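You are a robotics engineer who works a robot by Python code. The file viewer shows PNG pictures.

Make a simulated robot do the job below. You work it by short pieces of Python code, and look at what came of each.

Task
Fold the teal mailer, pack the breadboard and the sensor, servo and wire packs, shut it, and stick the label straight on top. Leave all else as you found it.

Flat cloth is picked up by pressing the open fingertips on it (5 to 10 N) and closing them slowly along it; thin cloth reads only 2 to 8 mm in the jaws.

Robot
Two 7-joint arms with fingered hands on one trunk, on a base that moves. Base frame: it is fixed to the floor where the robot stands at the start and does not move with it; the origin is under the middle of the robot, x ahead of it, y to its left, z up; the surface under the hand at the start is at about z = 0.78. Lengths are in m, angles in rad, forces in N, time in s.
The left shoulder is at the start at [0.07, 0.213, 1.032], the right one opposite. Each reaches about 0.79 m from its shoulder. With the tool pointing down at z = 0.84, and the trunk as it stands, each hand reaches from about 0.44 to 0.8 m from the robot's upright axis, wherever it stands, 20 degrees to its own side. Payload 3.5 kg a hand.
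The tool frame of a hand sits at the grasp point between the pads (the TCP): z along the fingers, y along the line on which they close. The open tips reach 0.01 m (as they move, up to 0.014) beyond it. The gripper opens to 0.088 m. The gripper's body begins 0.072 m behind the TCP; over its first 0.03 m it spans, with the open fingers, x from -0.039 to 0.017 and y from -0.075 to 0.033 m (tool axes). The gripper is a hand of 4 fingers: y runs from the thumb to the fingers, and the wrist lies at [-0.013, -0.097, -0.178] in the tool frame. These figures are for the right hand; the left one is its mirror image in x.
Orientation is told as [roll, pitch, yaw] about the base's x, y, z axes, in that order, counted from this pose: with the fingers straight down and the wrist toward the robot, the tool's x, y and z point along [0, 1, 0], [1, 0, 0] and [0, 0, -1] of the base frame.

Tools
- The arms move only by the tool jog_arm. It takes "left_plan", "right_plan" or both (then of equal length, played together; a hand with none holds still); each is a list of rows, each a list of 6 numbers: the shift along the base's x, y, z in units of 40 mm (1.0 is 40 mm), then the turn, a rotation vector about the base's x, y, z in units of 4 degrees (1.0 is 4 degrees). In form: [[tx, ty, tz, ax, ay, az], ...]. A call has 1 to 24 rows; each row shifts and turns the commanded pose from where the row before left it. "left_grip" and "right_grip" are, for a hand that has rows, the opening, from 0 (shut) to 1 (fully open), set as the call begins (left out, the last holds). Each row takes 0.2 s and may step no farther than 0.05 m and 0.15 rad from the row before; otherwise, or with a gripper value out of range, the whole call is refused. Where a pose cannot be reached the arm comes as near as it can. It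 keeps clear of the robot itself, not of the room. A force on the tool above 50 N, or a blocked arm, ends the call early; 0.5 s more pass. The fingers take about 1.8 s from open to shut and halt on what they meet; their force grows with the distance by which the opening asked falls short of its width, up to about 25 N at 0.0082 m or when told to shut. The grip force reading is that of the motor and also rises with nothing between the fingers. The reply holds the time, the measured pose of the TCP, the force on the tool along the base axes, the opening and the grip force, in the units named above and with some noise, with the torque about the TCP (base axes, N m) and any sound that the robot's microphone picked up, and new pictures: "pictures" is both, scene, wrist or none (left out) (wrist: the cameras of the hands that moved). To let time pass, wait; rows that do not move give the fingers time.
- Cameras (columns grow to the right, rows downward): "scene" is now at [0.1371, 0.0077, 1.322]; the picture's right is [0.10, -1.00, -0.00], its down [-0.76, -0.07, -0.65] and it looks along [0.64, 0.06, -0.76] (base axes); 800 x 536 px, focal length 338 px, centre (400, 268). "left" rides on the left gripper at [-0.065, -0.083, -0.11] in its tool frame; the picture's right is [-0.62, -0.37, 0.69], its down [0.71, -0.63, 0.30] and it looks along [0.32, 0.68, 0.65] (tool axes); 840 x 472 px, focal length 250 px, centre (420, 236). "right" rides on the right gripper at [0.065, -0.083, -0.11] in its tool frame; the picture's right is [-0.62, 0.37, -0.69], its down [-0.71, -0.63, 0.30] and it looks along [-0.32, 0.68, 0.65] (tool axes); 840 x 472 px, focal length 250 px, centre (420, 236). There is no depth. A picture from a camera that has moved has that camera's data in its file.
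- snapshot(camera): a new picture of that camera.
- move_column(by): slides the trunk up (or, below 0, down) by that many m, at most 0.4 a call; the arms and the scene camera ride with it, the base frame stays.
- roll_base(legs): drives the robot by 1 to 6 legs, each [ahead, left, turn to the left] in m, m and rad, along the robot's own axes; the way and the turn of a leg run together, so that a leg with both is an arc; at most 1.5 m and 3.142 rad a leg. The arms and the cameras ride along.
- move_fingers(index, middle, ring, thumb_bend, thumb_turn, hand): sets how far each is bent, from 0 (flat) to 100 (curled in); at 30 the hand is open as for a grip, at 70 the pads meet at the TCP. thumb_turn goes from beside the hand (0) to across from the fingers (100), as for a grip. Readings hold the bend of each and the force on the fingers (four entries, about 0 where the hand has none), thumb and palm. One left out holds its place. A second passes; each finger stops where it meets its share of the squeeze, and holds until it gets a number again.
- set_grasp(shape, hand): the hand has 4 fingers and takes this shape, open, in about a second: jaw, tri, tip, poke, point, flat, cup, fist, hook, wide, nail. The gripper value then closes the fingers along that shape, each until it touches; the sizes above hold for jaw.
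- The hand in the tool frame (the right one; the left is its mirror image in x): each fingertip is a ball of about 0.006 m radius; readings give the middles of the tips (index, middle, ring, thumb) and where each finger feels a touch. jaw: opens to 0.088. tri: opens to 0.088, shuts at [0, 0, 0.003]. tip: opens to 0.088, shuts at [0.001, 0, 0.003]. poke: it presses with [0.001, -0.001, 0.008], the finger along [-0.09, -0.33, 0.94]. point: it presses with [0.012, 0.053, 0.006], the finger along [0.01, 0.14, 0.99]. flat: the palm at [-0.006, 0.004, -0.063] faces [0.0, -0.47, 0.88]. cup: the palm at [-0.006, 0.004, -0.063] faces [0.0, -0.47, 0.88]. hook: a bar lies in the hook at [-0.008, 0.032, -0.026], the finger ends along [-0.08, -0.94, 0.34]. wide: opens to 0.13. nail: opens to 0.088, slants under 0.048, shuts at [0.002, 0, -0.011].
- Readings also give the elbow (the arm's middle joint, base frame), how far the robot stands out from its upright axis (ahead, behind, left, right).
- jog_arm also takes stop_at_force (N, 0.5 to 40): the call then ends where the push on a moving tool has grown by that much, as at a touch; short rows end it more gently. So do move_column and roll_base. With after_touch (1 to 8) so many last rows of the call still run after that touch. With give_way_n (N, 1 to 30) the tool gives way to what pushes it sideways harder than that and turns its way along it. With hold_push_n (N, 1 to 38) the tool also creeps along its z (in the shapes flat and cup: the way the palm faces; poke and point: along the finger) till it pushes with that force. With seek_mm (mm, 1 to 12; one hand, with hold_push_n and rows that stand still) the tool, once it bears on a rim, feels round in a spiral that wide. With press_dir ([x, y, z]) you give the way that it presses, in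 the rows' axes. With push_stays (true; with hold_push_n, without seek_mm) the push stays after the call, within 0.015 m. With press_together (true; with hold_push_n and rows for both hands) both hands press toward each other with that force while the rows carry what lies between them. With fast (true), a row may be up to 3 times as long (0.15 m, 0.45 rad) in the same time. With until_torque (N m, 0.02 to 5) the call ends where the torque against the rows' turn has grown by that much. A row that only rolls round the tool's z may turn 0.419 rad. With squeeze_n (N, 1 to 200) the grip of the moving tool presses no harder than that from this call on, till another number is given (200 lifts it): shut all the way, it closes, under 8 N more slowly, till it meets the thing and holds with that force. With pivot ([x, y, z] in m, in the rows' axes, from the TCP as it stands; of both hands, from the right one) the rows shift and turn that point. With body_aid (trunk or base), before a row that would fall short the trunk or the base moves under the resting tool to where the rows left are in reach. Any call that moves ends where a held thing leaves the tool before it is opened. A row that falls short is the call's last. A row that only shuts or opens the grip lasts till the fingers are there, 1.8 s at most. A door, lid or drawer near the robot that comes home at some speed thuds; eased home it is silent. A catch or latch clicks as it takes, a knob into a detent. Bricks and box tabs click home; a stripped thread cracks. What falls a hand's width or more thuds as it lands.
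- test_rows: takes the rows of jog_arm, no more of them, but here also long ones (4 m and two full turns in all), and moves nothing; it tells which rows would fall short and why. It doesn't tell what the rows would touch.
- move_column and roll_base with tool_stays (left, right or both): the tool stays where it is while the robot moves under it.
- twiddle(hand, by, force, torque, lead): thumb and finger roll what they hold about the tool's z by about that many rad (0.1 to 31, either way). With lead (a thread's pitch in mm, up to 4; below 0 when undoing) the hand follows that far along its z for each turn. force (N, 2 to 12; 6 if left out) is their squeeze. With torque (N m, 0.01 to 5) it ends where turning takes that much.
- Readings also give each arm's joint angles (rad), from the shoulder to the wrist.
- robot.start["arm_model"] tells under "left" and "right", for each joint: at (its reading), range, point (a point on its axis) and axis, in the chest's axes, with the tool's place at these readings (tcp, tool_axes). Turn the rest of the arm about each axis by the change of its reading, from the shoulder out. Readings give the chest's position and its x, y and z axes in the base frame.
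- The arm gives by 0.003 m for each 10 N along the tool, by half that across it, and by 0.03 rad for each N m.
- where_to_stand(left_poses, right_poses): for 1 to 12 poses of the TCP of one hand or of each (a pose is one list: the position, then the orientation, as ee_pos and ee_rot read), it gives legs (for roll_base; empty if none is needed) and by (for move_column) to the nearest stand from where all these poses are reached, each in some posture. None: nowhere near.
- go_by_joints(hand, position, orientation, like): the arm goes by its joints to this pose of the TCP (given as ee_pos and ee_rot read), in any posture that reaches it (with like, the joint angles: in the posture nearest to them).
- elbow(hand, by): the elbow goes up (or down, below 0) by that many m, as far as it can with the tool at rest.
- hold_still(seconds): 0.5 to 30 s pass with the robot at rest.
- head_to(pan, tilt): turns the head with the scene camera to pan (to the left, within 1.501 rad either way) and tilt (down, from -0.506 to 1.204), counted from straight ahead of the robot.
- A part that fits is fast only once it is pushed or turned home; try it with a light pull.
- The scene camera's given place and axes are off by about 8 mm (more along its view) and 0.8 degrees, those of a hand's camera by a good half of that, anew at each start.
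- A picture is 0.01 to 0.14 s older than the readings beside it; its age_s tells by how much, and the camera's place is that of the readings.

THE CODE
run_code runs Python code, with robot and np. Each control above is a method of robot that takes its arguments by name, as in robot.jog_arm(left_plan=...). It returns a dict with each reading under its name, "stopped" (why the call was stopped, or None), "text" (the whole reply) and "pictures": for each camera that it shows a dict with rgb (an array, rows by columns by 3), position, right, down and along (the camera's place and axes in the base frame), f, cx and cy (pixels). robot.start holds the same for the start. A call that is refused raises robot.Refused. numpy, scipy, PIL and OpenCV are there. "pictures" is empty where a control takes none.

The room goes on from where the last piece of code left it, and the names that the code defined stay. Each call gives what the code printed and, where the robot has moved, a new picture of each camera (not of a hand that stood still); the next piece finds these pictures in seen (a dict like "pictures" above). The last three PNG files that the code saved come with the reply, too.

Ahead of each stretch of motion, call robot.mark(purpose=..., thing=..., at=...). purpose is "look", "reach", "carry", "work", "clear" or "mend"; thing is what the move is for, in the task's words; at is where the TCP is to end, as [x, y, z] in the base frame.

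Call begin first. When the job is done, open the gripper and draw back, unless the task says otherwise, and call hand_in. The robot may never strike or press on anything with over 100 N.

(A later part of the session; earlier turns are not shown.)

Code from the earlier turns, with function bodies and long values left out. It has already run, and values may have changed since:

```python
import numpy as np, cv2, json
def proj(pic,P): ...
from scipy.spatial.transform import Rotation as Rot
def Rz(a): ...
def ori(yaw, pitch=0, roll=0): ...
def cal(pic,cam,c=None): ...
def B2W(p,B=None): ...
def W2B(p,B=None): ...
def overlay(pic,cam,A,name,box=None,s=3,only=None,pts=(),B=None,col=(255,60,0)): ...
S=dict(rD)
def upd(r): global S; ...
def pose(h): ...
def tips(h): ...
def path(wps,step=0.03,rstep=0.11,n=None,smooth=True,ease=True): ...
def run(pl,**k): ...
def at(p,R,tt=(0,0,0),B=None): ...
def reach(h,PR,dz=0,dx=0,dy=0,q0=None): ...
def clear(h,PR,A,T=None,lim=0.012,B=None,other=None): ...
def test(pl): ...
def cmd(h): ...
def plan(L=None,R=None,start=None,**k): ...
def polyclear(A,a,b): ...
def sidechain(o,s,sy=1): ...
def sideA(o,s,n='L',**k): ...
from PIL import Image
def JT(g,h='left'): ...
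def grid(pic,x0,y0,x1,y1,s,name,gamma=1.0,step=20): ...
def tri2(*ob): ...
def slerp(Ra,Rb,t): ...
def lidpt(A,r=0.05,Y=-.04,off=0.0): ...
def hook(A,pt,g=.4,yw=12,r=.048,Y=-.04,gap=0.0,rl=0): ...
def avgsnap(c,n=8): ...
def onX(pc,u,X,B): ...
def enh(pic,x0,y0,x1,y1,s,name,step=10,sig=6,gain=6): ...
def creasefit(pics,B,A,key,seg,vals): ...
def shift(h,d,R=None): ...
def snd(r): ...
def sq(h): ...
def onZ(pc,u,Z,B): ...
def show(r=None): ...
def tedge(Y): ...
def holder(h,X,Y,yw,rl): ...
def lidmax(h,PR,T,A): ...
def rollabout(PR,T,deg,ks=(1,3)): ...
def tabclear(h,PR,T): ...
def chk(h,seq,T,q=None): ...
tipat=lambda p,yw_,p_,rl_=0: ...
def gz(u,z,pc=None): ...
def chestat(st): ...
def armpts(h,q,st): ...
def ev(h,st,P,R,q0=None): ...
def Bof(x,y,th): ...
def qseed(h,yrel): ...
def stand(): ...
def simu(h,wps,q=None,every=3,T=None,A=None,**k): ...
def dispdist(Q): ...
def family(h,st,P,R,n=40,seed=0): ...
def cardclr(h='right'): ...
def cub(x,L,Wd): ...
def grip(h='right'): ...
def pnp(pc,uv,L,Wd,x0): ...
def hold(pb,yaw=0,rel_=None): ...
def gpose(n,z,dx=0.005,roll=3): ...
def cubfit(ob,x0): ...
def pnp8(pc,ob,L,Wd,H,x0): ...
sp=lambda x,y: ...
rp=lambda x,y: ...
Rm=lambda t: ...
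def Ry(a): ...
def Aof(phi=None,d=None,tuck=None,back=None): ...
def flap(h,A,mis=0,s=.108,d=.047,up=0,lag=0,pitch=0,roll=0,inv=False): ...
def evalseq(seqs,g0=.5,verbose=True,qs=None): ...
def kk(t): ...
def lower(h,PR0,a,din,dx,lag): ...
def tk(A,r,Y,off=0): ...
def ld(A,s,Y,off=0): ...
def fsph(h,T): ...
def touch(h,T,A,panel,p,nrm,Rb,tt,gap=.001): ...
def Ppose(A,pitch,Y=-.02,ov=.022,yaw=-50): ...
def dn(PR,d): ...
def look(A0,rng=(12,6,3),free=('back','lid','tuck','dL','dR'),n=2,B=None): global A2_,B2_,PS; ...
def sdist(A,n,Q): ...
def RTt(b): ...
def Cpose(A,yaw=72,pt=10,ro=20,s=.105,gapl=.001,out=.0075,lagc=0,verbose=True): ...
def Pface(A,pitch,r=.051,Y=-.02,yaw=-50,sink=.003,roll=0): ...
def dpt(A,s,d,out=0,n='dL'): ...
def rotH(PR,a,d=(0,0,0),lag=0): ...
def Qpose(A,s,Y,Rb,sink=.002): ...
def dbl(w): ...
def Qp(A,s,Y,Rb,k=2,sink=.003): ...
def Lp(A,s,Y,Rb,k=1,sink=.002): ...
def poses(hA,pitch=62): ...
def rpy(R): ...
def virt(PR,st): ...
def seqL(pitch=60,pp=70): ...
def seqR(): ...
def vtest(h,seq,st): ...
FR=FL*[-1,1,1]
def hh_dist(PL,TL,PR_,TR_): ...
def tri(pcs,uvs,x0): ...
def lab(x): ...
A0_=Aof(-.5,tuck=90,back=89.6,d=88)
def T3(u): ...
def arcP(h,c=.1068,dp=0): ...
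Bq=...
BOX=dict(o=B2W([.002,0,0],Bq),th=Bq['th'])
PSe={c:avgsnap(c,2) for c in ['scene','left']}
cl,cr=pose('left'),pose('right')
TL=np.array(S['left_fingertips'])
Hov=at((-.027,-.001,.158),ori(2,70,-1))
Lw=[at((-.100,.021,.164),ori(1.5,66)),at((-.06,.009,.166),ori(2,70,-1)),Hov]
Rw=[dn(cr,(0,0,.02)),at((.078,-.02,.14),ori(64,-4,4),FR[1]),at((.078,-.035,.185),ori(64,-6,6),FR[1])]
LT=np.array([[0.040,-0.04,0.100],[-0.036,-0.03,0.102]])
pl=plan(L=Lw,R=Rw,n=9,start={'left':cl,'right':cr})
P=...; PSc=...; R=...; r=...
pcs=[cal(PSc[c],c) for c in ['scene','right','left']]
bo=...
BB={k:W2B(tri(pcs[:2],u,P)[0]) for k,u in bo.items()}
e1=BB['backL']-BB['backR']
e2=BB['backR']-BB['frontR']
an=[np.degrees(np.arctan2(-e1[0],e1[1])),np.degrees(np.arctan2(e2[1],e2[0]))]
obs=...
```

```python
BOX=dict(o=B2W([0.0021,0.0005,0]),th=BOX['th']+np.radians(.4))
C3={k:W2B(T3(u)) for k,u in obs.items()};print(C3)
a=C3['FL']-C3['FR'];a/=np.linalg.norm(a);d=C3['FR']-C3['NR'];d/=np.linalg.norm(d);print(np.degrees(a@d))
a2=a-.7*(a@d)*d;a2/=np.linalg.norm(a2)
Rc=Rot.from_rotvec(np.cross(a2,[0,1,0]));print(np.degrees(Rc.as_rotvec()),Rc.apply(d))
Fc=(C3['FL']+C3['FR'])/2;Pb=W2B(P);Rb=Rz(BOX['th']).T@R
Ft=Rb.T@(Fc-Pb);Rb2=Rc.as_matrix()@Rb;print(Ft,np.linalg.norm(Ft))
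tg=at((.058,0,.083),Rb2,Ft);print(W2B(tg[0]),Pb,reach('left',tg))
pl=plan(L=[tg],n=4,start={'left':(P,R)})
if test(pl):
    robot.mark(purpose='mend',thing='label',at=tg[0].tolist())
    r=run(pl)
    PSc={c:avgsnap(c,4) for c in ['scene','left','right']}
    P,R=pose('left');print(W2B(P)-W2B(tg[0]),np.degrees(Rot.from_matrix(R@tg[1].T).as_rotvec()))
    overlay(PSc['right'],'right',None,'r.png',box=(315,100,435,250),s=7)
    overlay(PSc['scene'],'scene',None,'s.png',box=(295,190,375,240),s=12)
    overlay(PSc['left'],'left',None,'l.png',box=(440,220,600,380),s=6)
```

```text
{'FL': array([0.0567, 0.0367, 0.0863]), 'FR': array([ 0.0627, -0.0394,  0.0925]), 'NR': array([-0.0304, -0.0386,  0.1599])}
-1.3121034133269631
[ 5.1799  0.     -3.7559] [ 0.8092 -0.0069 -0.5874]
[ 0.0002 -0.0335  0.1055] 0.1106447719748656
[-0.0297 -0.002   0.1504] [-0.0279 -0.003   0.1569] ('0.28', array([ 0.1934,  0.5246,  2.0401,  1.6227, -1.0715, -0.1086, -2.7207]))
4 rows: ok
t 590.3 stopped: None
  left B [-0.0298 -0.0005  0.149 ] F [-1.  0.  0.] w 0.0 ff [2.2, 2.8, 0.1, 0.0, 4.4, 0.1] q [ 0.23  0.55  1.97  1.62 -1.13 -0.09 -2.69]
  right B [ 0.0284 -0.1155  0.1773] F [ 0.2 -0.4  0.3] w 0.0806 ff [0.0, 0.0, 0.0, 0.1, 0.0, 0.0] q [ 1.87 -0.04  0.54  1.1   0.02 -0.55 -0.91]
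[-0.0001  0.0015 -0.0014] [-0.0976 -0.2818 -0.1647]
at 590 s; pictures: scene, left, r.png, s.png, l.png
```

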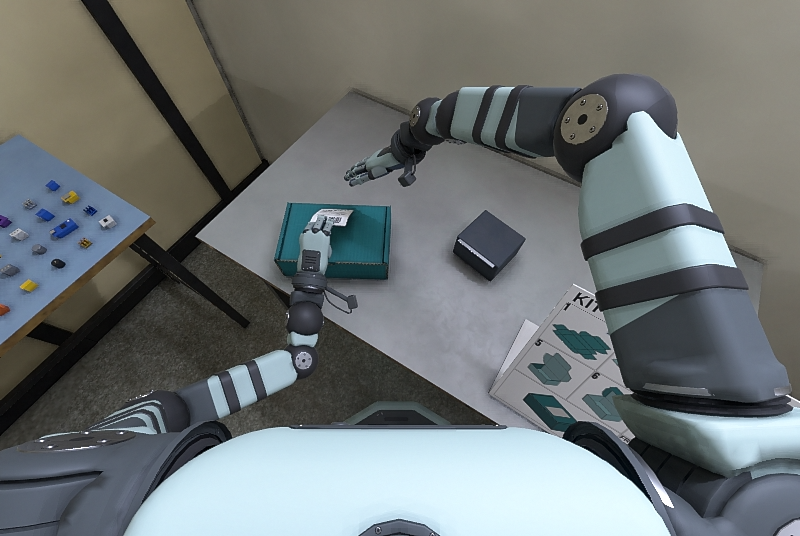

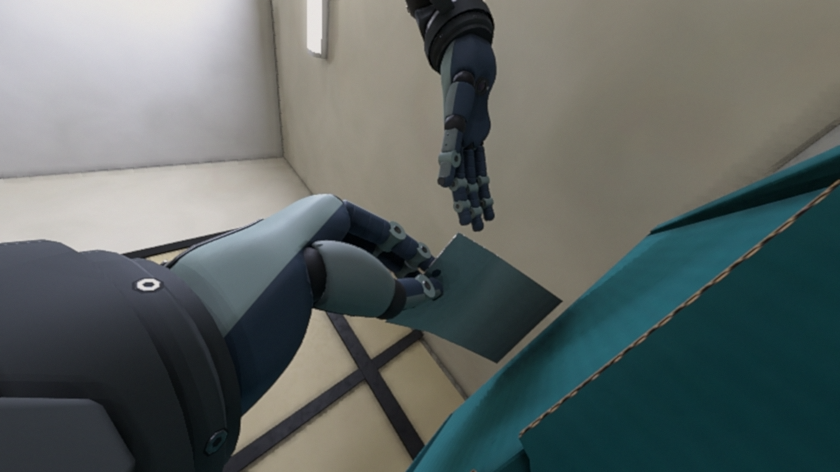

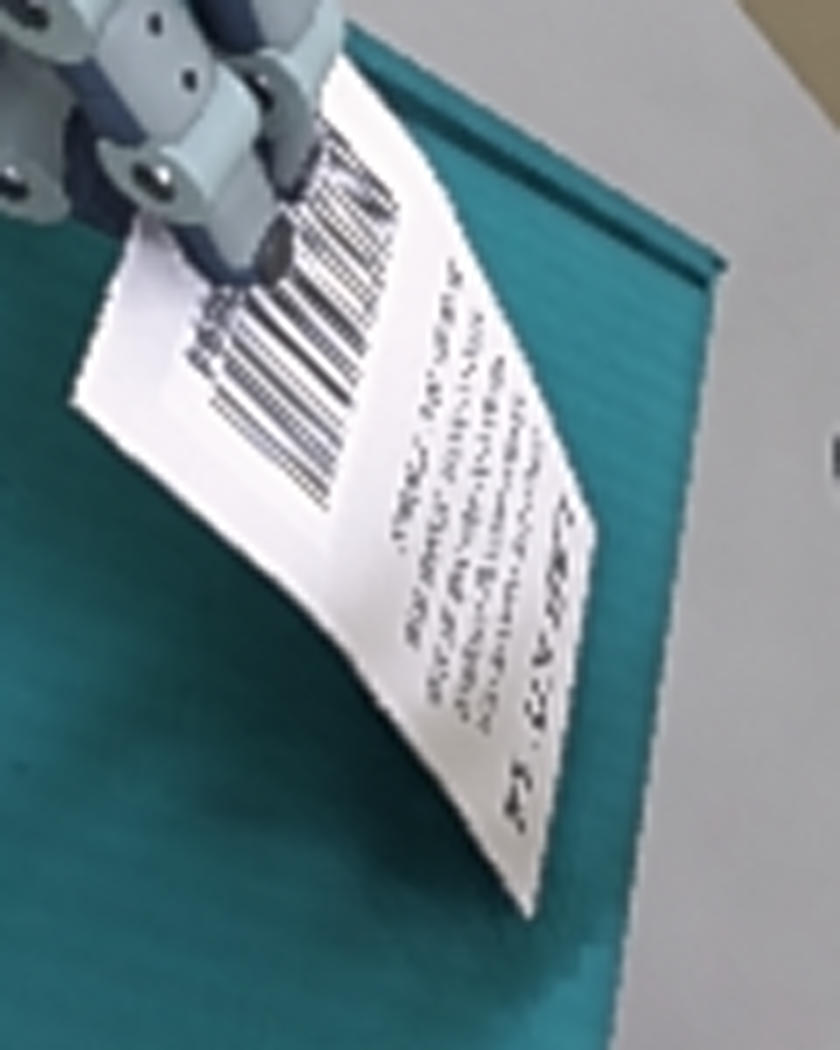

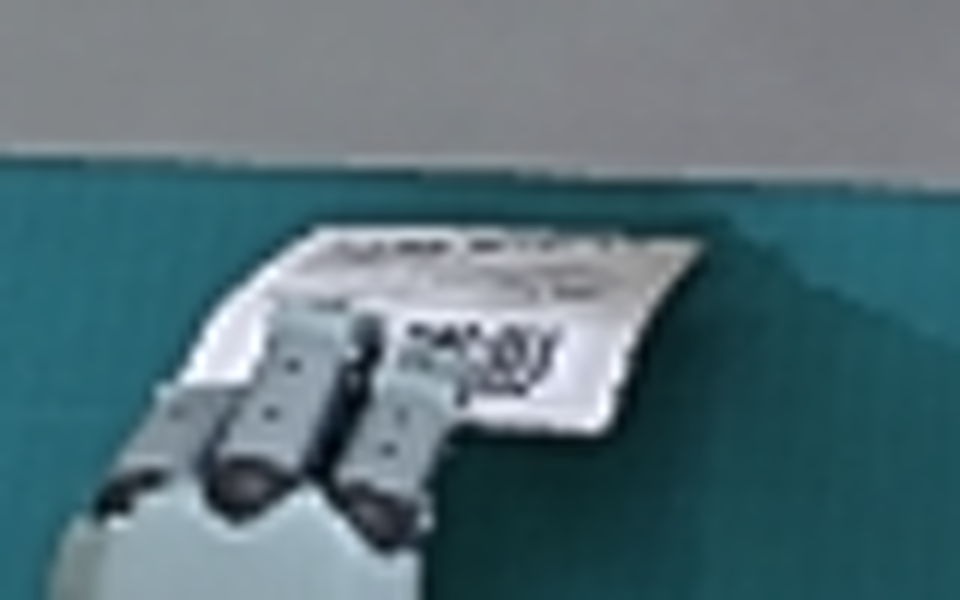

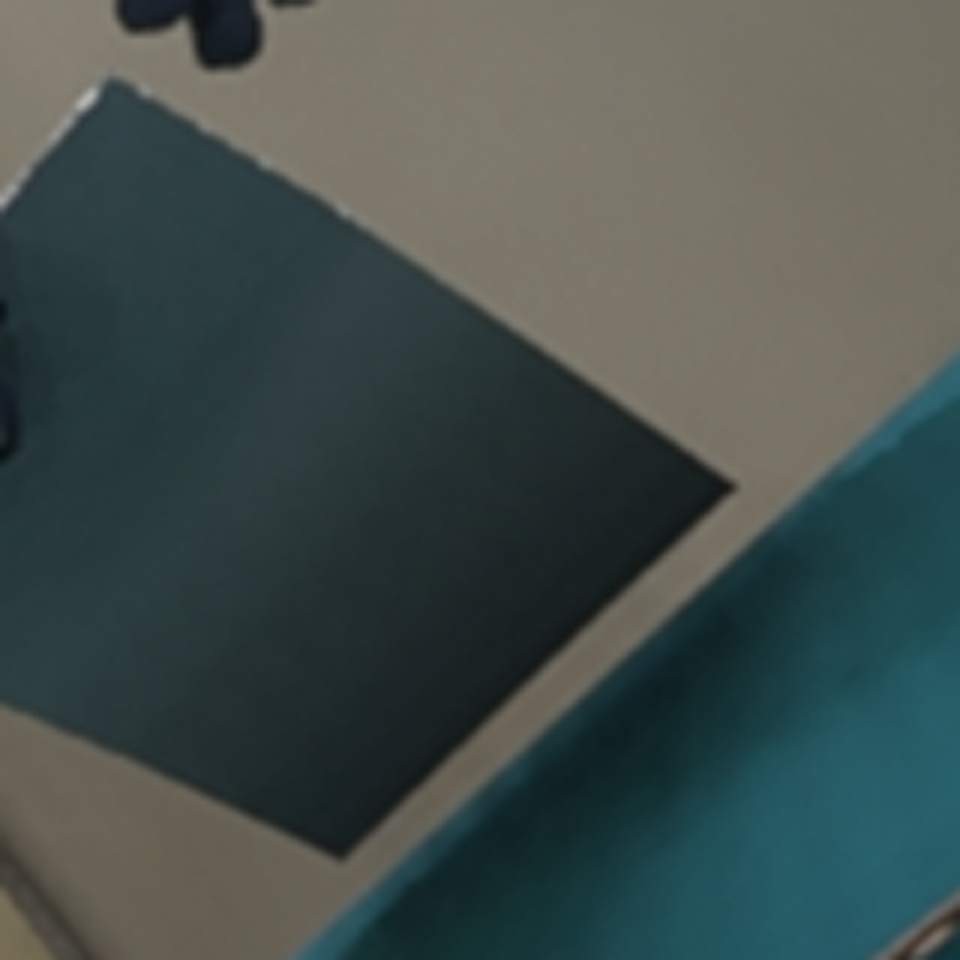

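```python
pcs=[cal(PSc[c],c) for c in ['scene','right','left']]
obs={'FL':([295+312/12,190+225/12],[315+598/7,100+530/7],[440+343/6,220+861/6]),'FR':([295+711/12,190+238/12],[315+531/7,100+922/7],[440+738/6,220+487/6]),'NR':([295+607/12,190+435/12],[315+68/7,100+403/7],[440+112/6,220+73/6])}
C3={k:W2B(T3(u)) for k,u in obs.items()};print(C3)
Pb=W2B(P);Rb=Rz(BOX['th']).T@R
Fc=(C3['FL']+C3['FR'])/2;ch=np.linalg.norm((Fc-Pb)[[0,2]]);print(Fc,ch)
a=C3['FL']-C3['FR'];d=C3['FR']-C3['NR'];yaw_e=np.degrees(np.arctan2(-a[0],a[1]));roll_e=np.degrees(np.arctan2(a[2],a[1]));print('yaw',yaw_e,'roll',roll_e,'side',np.degrees((d[1]+d[2]*np.radians(roll_e))/d[0]))
Fg=np.array([.0575,0,.0755]);dy=Pb[1]-Fc[1];TL=np.array(S['left_fingertips'])
Lw=[arcP(.067,c=.1105),arcP(.053,c=.110),arcP(.042,c=.1095,dp=1),arcP(.034,c=.1085,dp=2)]
Rpress=ori(69,-1,5)
Rh=at((.036,-.002,.100),Rpress,FR[1]);Rw=[at((.052,-.018,.14),ori(67,-3,5),FR[1]),Rh]
print(reach('right',dn(Rh,(0,0,-.025))),reach('left',Lw[-1]))
for a_,b_ in list(zip(path([(P,R)]+Lw,n=12),path([cmd('right')]+Rw,n=12)))[::2]: print(W2B(a_[0]).round(3),W2B(b_[0]+FR@b_[1].T).round(3).tolist(),hh_dist(a_,TL,b_,FR))
print(hh_dist(Lw[-1],TL,dn(Rh,(0,0,-.024)),FR),clear('left',Lw[-1],A0_,T=TL+[[0,.006,0],[0,.006,0],[0,0,0],[0,-.006,0]]))
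```

```text
{'FL': array([0.0587, 0.0389, 0.0825]), 'FR': array([ 0.0574, -0.0391,  0.0839]), 'NR': array([-0.0351, -0.0376,  0.1505])}
[ 0.0581 -0.0001  0.0832] 0.10976715230922282
yaw -0.9868966166830077 roll -1.0755232186022112 side -0.1488027962000414
('0.42', array([ 1.4478,  0.0187,  0.946 ,  0.9521,  0.3186, -0.3373, -1.4747])) ('0.36', array([ 0.1149,  0.4301,  2.1017,  1.4295, -1.085 , -0.306 , -2.6377]))
[-0.03  -0.     0.149] [[0.057, -0.038, 0.19], [0.077, -0.04, 0.183], [0.091, -0.054, 0.185], [0.025, -0.055, 0.215]] f0-tip3 0.075
[-0.03  -0.     0.143] [[0.051, -0.032, 0.18], [0.071, -0.034, 0.173], [0.085, -0.048, 0.175], [0.018, -0.051, 0.204]] f0-tip3 0.066
[-0.033 -0.     0.136] [[0.042, -0.025, 0.165], [0.062, -0.027, 0.158], [0.076, -0.041, 0.161], [0.01, -0.045, 0.188]] f0-tip3 0.055
[-0.038 -0.     0.13 ] [[0.034, -0.019, 0.15], [0.054, -0.02, 0.143], [0.068, -0.033, 0.146], [0.001, -0.039, 0.173]] tip0-tip3 0.047
[-0.042 -0.     0.123] [[0.027, -0.013, 0.134], [0.047, -0.013, 0.128], [0.061, -0.026, 0.13], [-0.006, -0.034, 0.156]] tip0-tip3 0.038
[-0.044 -0.     0.115] [[0.02, -0.006, 0.118], [0.04, -0.007, 0.112], [0.055, -0.02, 0.114], [-0.012, -0.029, 0.14]] tip0-tip3 0.029
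[-0.046 -0.     0.11 ] [[0.016, -0.002, 0.106], [0.036, -0.002, 0.1], [0.051, -0.015, 0.102], [-0.016, -0.025, 0.128]] tip0-tip3 0.023
tip0-tip3 0.021 thb/front:7 tip3/front:8 thb/tuck:9 thb/lid:9 tip3/tuck:10 tip3/lid:10
at 590 s; pictures: none, as the robot has not moved
```

```python
Rb=Rz(np.radians(.4))@Rot.from_euler('x',1,degrees=True).as_matrix()@Rb;dy=-.0014
Lw=[arcP(.067,c=.1098),arcP(.053,c=.1095),arcP(.042,c=.109,dp=1),arcP(.034,c=.108,dp=2)]
pl=plan(L=Lw,R=Rw,n=11,start={'left':(P,R)})
if test(pl):
    robot.mark(purpose='carry',thing='label',at=Lw[-1][0].tolist())
    r=run(pl);print(W2B(pose('left')[0])-W2B(Lw[-1][0]),W2B(tips('right')).round(4))
    PSc={c:avgsnap(c,3) for c in ['scene','left','right']}
    tgt=B2W([[.058,.0385,.0755],[.058,-.0385,.0755],[-.058,-.0385,.0755],[-.058,.0385,.0755]])
    overlay(PSc['right'],'right',None,'r.png',box=(240,60,540,340),s=4,pts=tgt)
    overlay(PSc['scene'],'scene',None,'s.png',box=(265,180,405,290),s=8,pts=tgt)
```

```text
11 rows: ok
t 592.8 stopped: None
  left B [-0.0445 -0.0027  0.1106] F [ 0.3 -1.4  0. ] w 0.0 ff [2.0, 3.1, 0.0, 0.1, 4.8, 0.1] q [ 0.18  0.46  1.98  1.43 -1.18 -0.24 -2.62]
  right B [-0.0051 -0.0802  0.0846] F [-0.3 -0.1  0.3] w 0.0806 ff [0.0, 0.1, 0.0, 0.1, 0.0, 0.1] q [ 1.66 -0.1   0.51  1.07 -0.1  -0.35 -1.02]
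[ 0.0006 -0.0013  0.0011] [[ 0.0173 -0.0017  0.1046]
 [ 0.0364 -0.0003  0.0984]
 [ 0.0507 -0.0136  0.1008]
 [-0.0161 -0.0239  0.1264]]
at 593 s; pictures: scene, right, left, r.png, s.png
```

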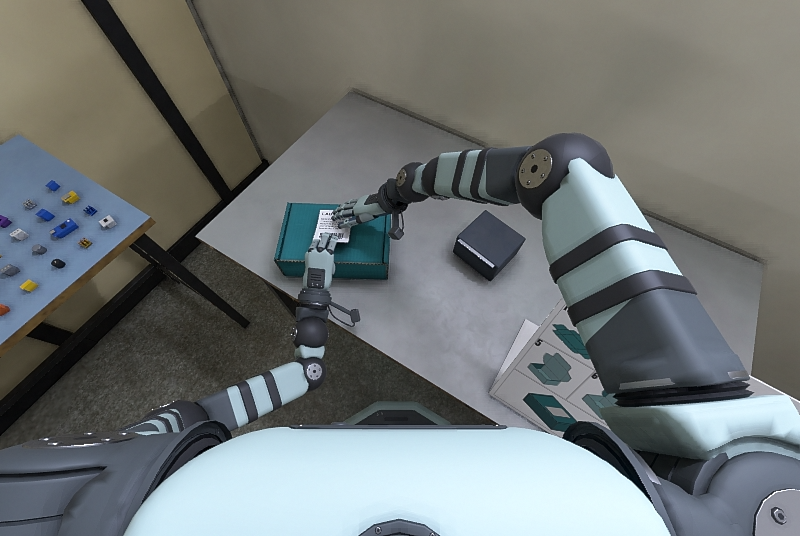

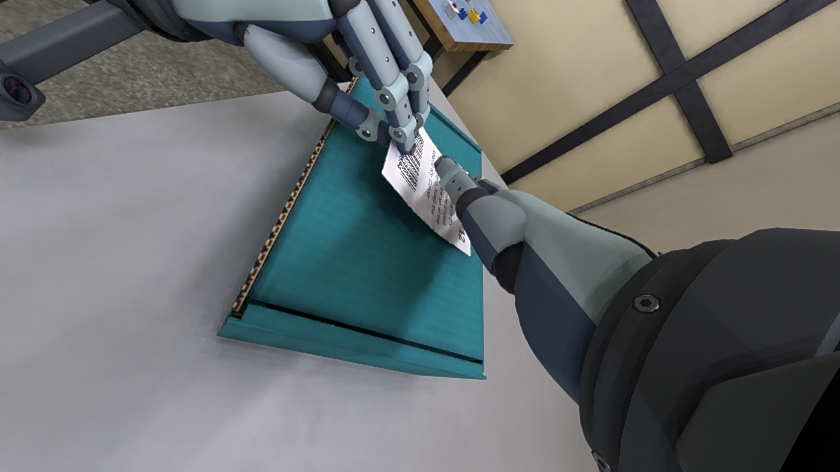

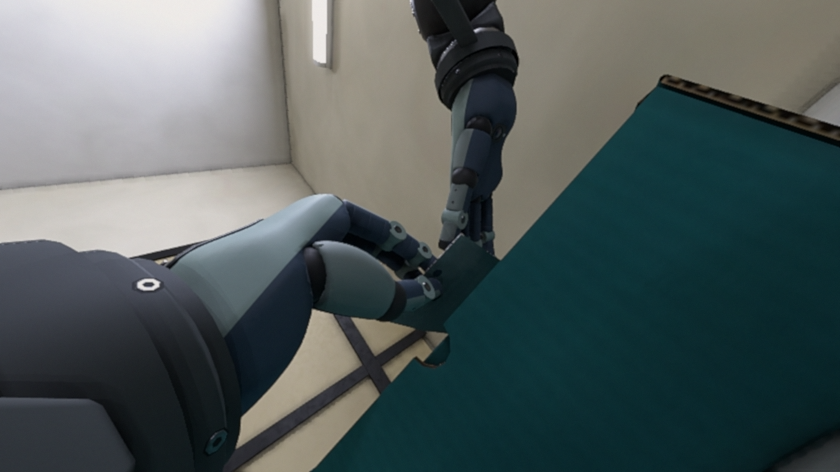

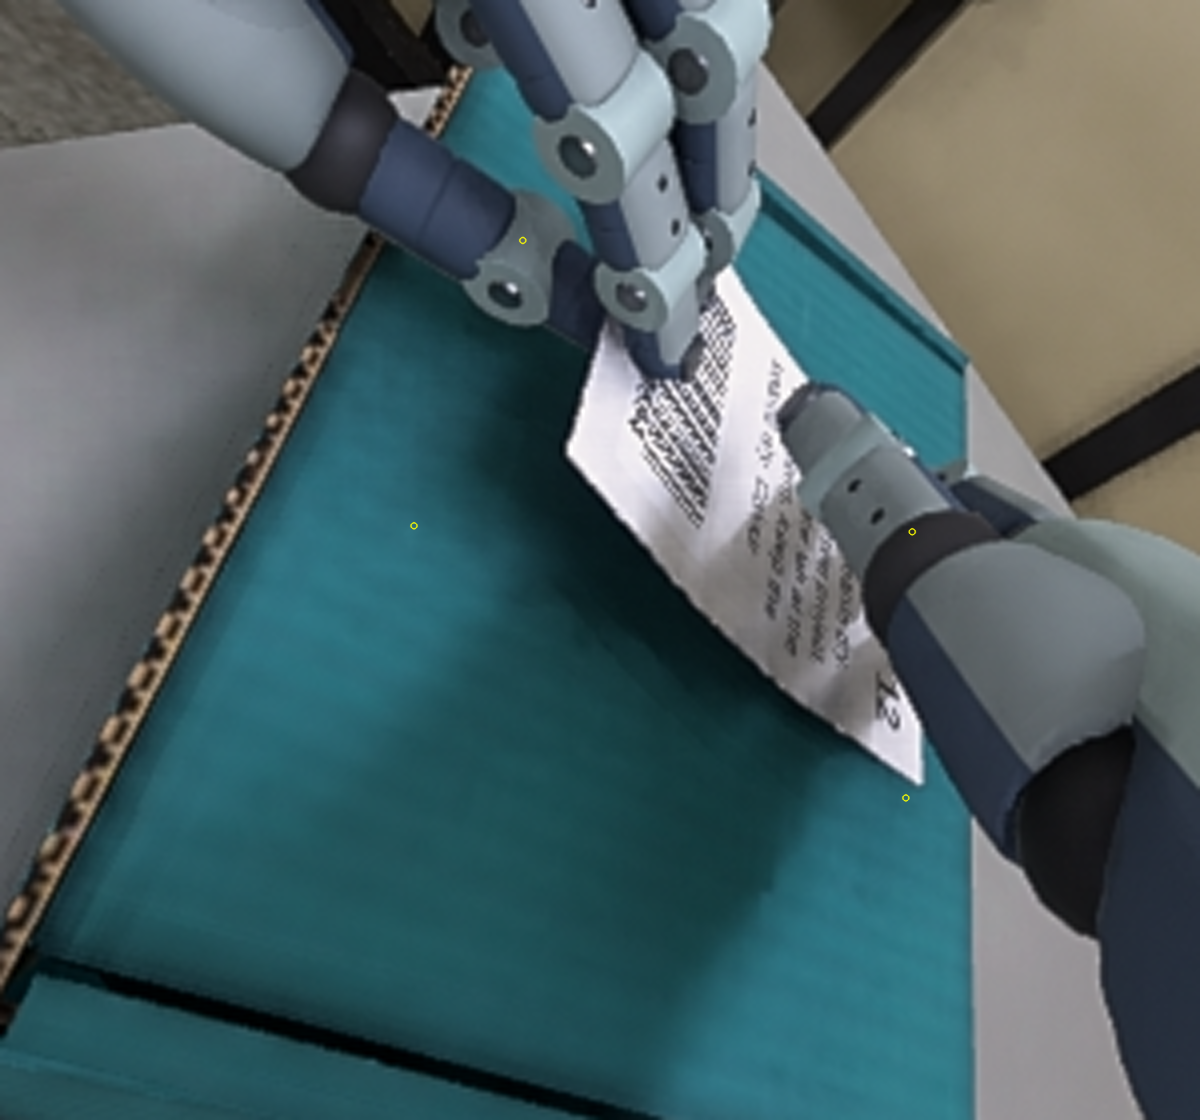

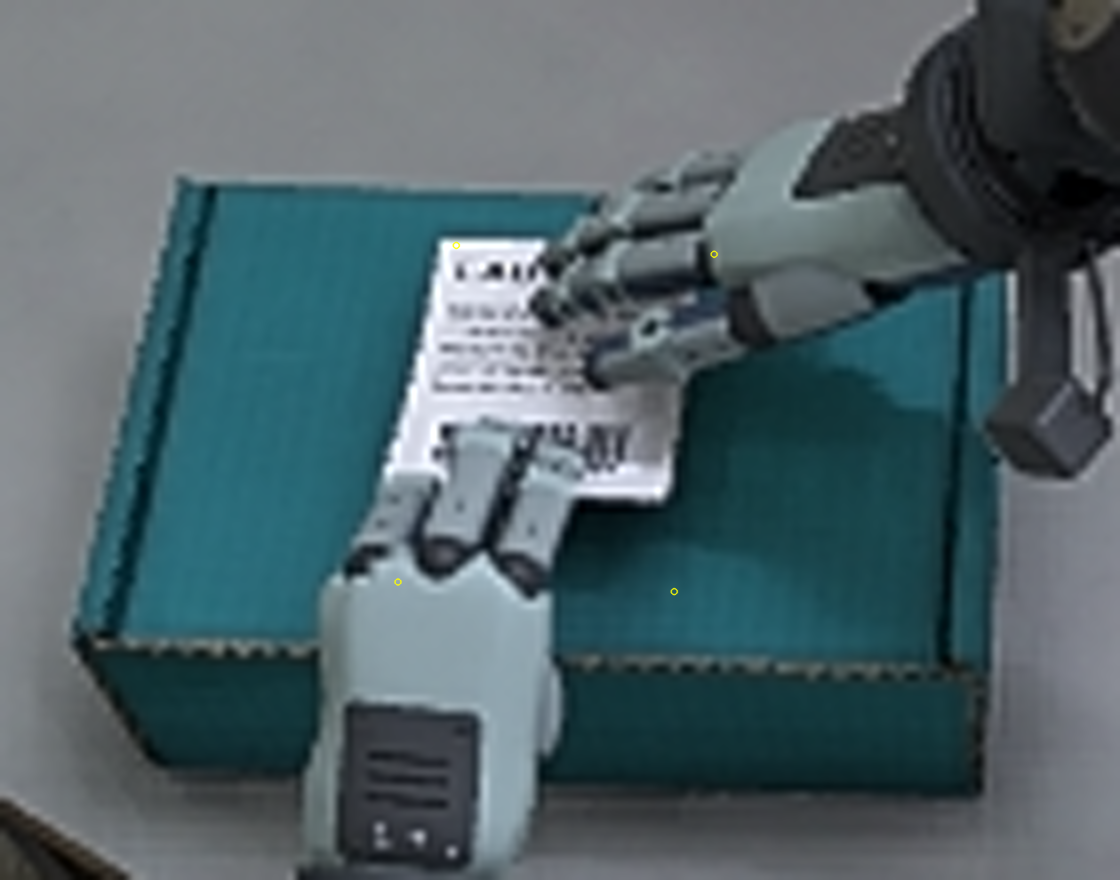

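```python
pcs=[cal(PSc[c],c) for c in ['scene','right','left']];P,R=pose('left')
def onb(pc,uv,Z):
    dd=pc['along']+pc['right']*(uv[0]-pc['cx'])/pc['f']+pc['down']*(uv[1]-pc['cy'])/pc['f'];t=(BOX['o'][2]+Z-pc['position'][2])/dd[2];return W2B(pc['position']+t*dd).round(4)
print('chk',proj(pcs[0],tgt[0]),onb(pcs[0],proj(pcs[0],tgt[0]),.0755))
print('FL scene',onb(pcs[0],[265+440/8,180+239/8],.0755),'FR right',onb(pcs[1],[240+922/4,60+787/4],.0755))
print('NR',W2B(tri(pcs[:2],[[265+668/8,180+503/8],[240+565/4,60+453/4]],P)[0]).round(4))
print('box scene',onb(pcs[0],[265+182/8,180+178/8],.0757),onb(pcs[0],[265+1007/8,180+203/8],.0757),onb(pcs[0],[265+985/8,180+672/8],.078),onb(pcs[0],[265+72/8,180+634/8],.078))
print('box right',onb(pcs[1],[240+969/4,60+358/4],.0757),onb(pcs[1],[486.5,378.5],.0757),onb(pcs[1],[218,334],.078))
def ortho(pic,cam,Z=.0755,s=4000,w=(.10,.14)):
    pc=cal(pic,cam);X,Y=np.meshgrid(np.arange(w[0],-w[0],-1/s),np.arange(w[1],-w[1],-1/s),indexing='ij')
    Q=B2W(np.stack([X,Y,np.full_like(X,Z)],-1).reshape(-1,3))-pc['position'];z=Q@pc['along']
    u=(pc['cx']+pc['f']*(Q@pc['right'])/z-.5).reshape(X.shape).astype(np.float32);v=(pc['cy']+pc['f']*(Q@pc['down'])/z-.5).reshape(X.shape).astype(np.float32)
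    im=cv2.remap(np.ascontiguousarray(pic['rgb']),u,v,cv2.INTER_CUBIC)
    f=lambda x,y:(int((w[1]-y)*s),int((w[0]-x)*s))
    cv2.rectangle(im,f(.058,.0385),f(-.058,-.0385),(255,200,0),1);cv2.rectangle(im,f(.081,.125),f(-.081,-.125),(255,80,0),1);return im
Image.fromarray(ortho(PSc['right'],'right')).save('r.png');Image.fromarray(ortho(PSc['scene'],'scene')).save('s.png')
```

```text
chk [322.04  210.677] [0.058  0.0385 0.0755]
FL scene [0.0602 0.0437 0.0755] FR right [ 0.0631 -0.0336  0.0755]
NR [-0.0495 -0.04    0.1084]
box scene [0.0794 0.1244 0.0757] [ 0.0806 -0.1248  0.0757] [-0.0812 -0.1262  0.078 ] [-0.0794  0.1243  0.078 ]
box right [0.0821 0.1283 0.0757] [ 0.082  -0.1255  0.0757] [-0.0832 -0.1311  0.078 ]
at 593 s; pictures: r.png, s.png
```

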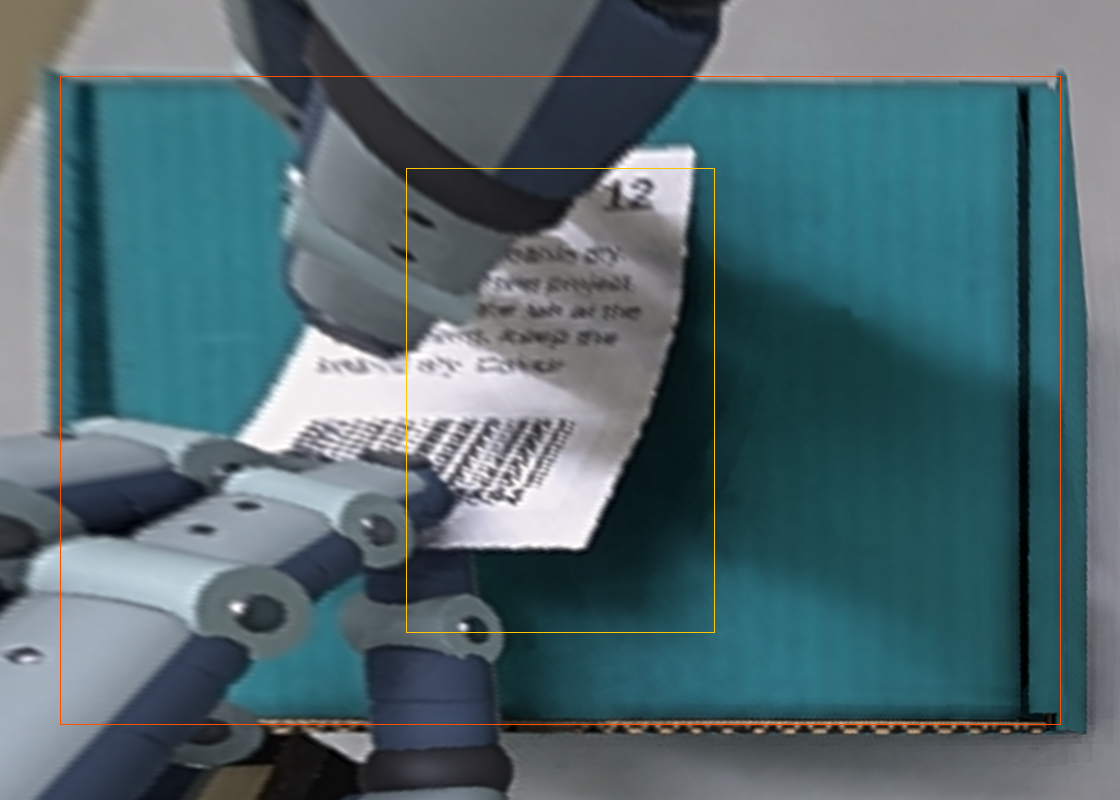

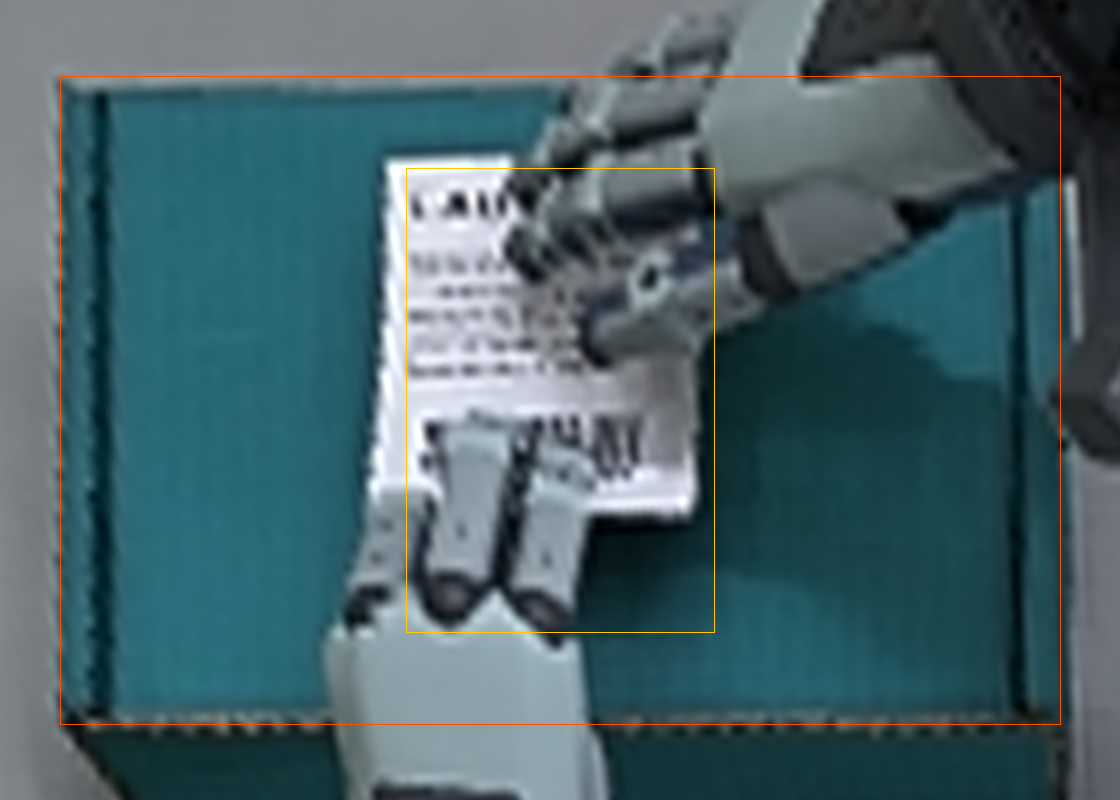

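```python
pv=np.array([.05,.004,.0755]);Rr_=Rz(np.radians(-2.5))
tg=at(pv+Rr_@(W2B(P)-pv)+[-.0015,0,-.001],Rr_@Rz(BOX['th']).T@R);print(W2B(tg[0])-W2B(P))
robot.mark(purpose='carry',thing='label',at=tg[0].tolist())
r=run(plan(L=[tg],n=3,start={'left':(P,R)}));print(W2B(pose('left')[0])-W2B(tg[0]))
PSc={c:avgsnap(c,4) for c in ['scene','right']}
Image.fromarray(ortho(PSc['right'],'right')).save('r.png');Image.fromarray(ortho(PSc['scene'],'scene')).save('s.png')
overlay(PSc['right'],'right',None,'r2.png',box=(360,120,500,280),s=6,pts=tgt)
```

```text
[-0.0017  0.0041 -0.001 ]
t 593.8 stopped: None
  left B [-0.0451 -0.0002  0.1101] F [ 0.5 -0.3  0.1] w 0.0 ff [2.0, 3.0, 0.0, 0.1, 4.9, 0.0] q [ 0.18  0.5   1.97  1.43 -1.16 -0.26 -2.58]
  right B [-0.0048 -0.0801  0.085 ] F [ 0.8 -0.9  0.1] w 0.0806 ff [0.0, 0.0, 0.0, 0.0, 0.1, 0.0] q [ 1.66 -0.09  0.51  1.07 -0.1  -0.35 -1.02]
[ 0.001  -0.0017  0.0005]
at 594 s; pictures: scene, left, r.png, s.png, r2.png
```

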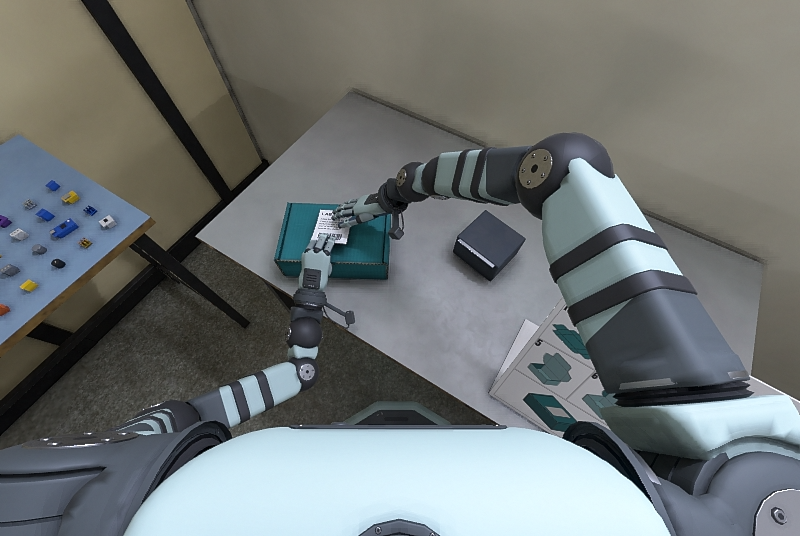

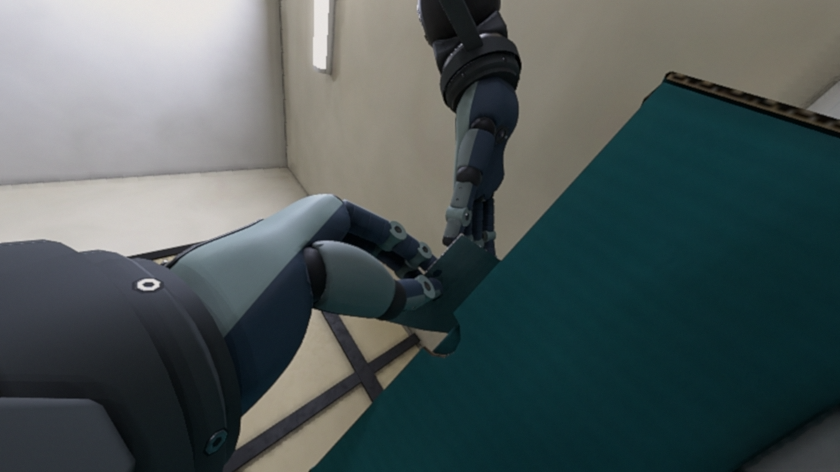

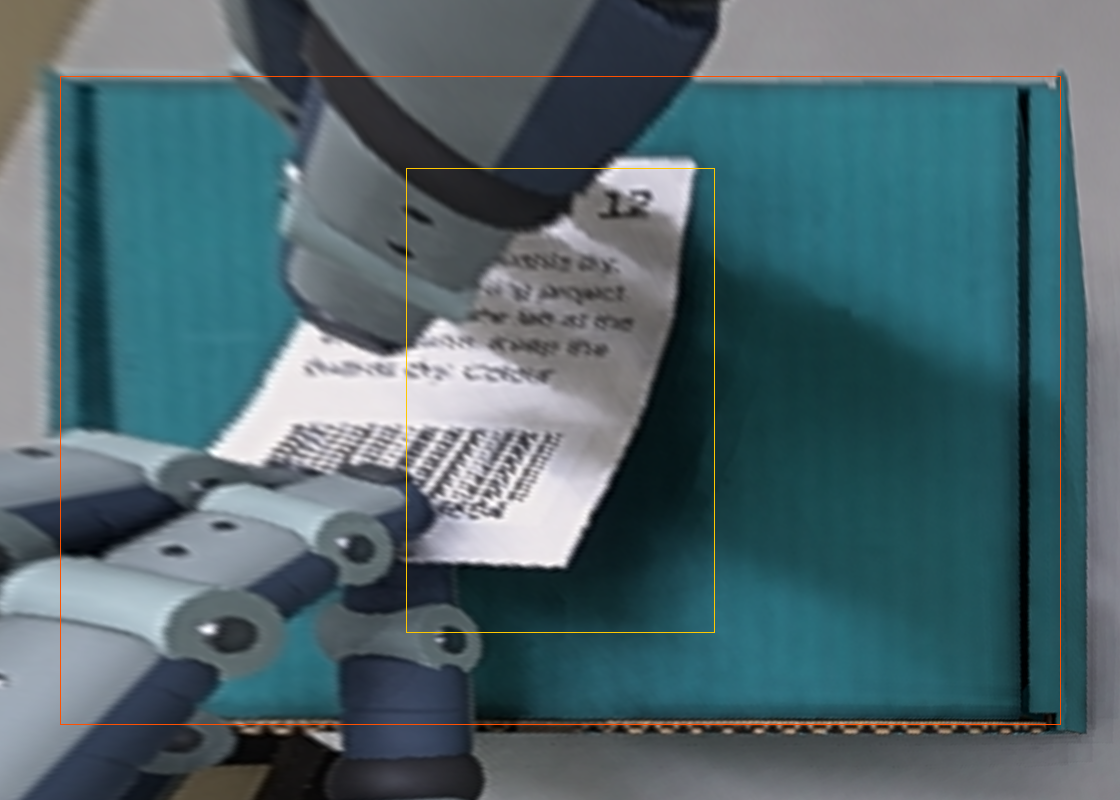

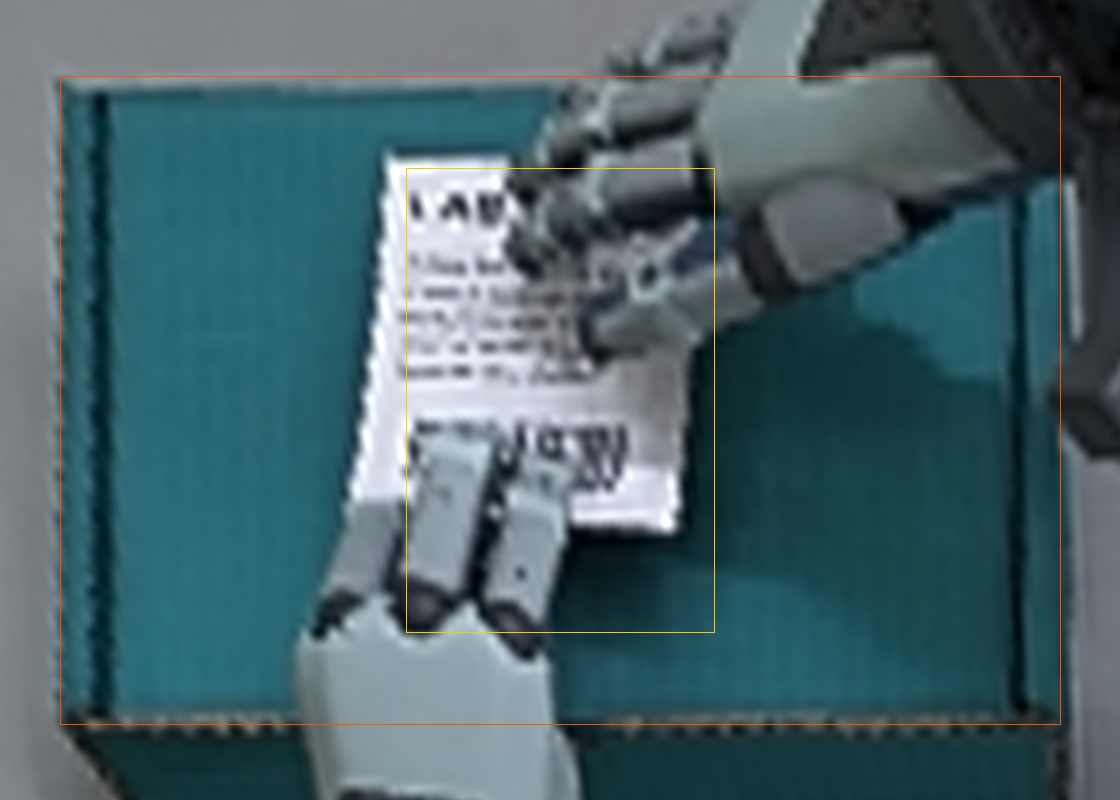

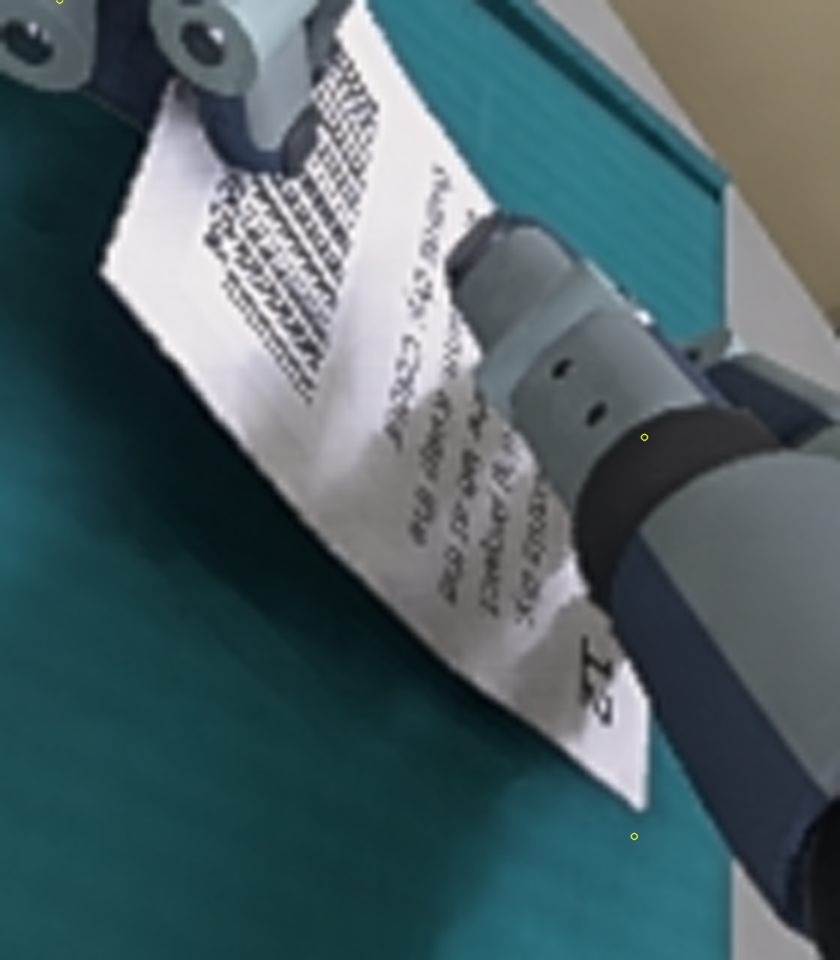

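```python
P,R=pose('left');Rr_=Rz(np.radians(2.1))
tg=at(pv+Rr_@(W2B(P)-pv)+[-.001,0,0],Rr_@Rz(BOX['th']).T@R);print(W2B(tg[0])-W2B(P))
robot.mark(purpose='mend',thing='label',at=tg[0].tolist())
r=run(plan(L=[tg],n=3,start={'left':(P,R)}));print(W2B(pose('left')[0])-W2B(tg[0]))
PSc={c:avgsnap(c,5) for c in ['scene','right']}
Image.fromarray(ortho(PSc['right'],'right')).save('r.png');Image.fromarray(ortho(PSc['scene'],'scene')).save('s.png')
```

```text
[-0.0008 -0.0035  0.    ]
t 594.8 stopped: None
  left B [-0.0463 -0.002   0.1099] F [0.3 1.  0.4] w 0.0 ff [2.1, 2.6, 0.0, 0.1, 4.8, 0.0] q [ 0.18  0.47  1.97  1.44 -1.18 -0.24 -2.62]
  right B [-0.0048 -0.0802  0.085 ] F [-0.1 -0.5  0.2] w 0.0806 ff [0.0, 0.0, 0.0, 0.0, 0.1, 0.0] q [ 1.66 -0.1   0.51  1.07 -0.1  -0.35 -1.02]
[-0.0004  0.0017 -0.0002]
at 595 s; pictures: scene, left, r.png, s.png
```

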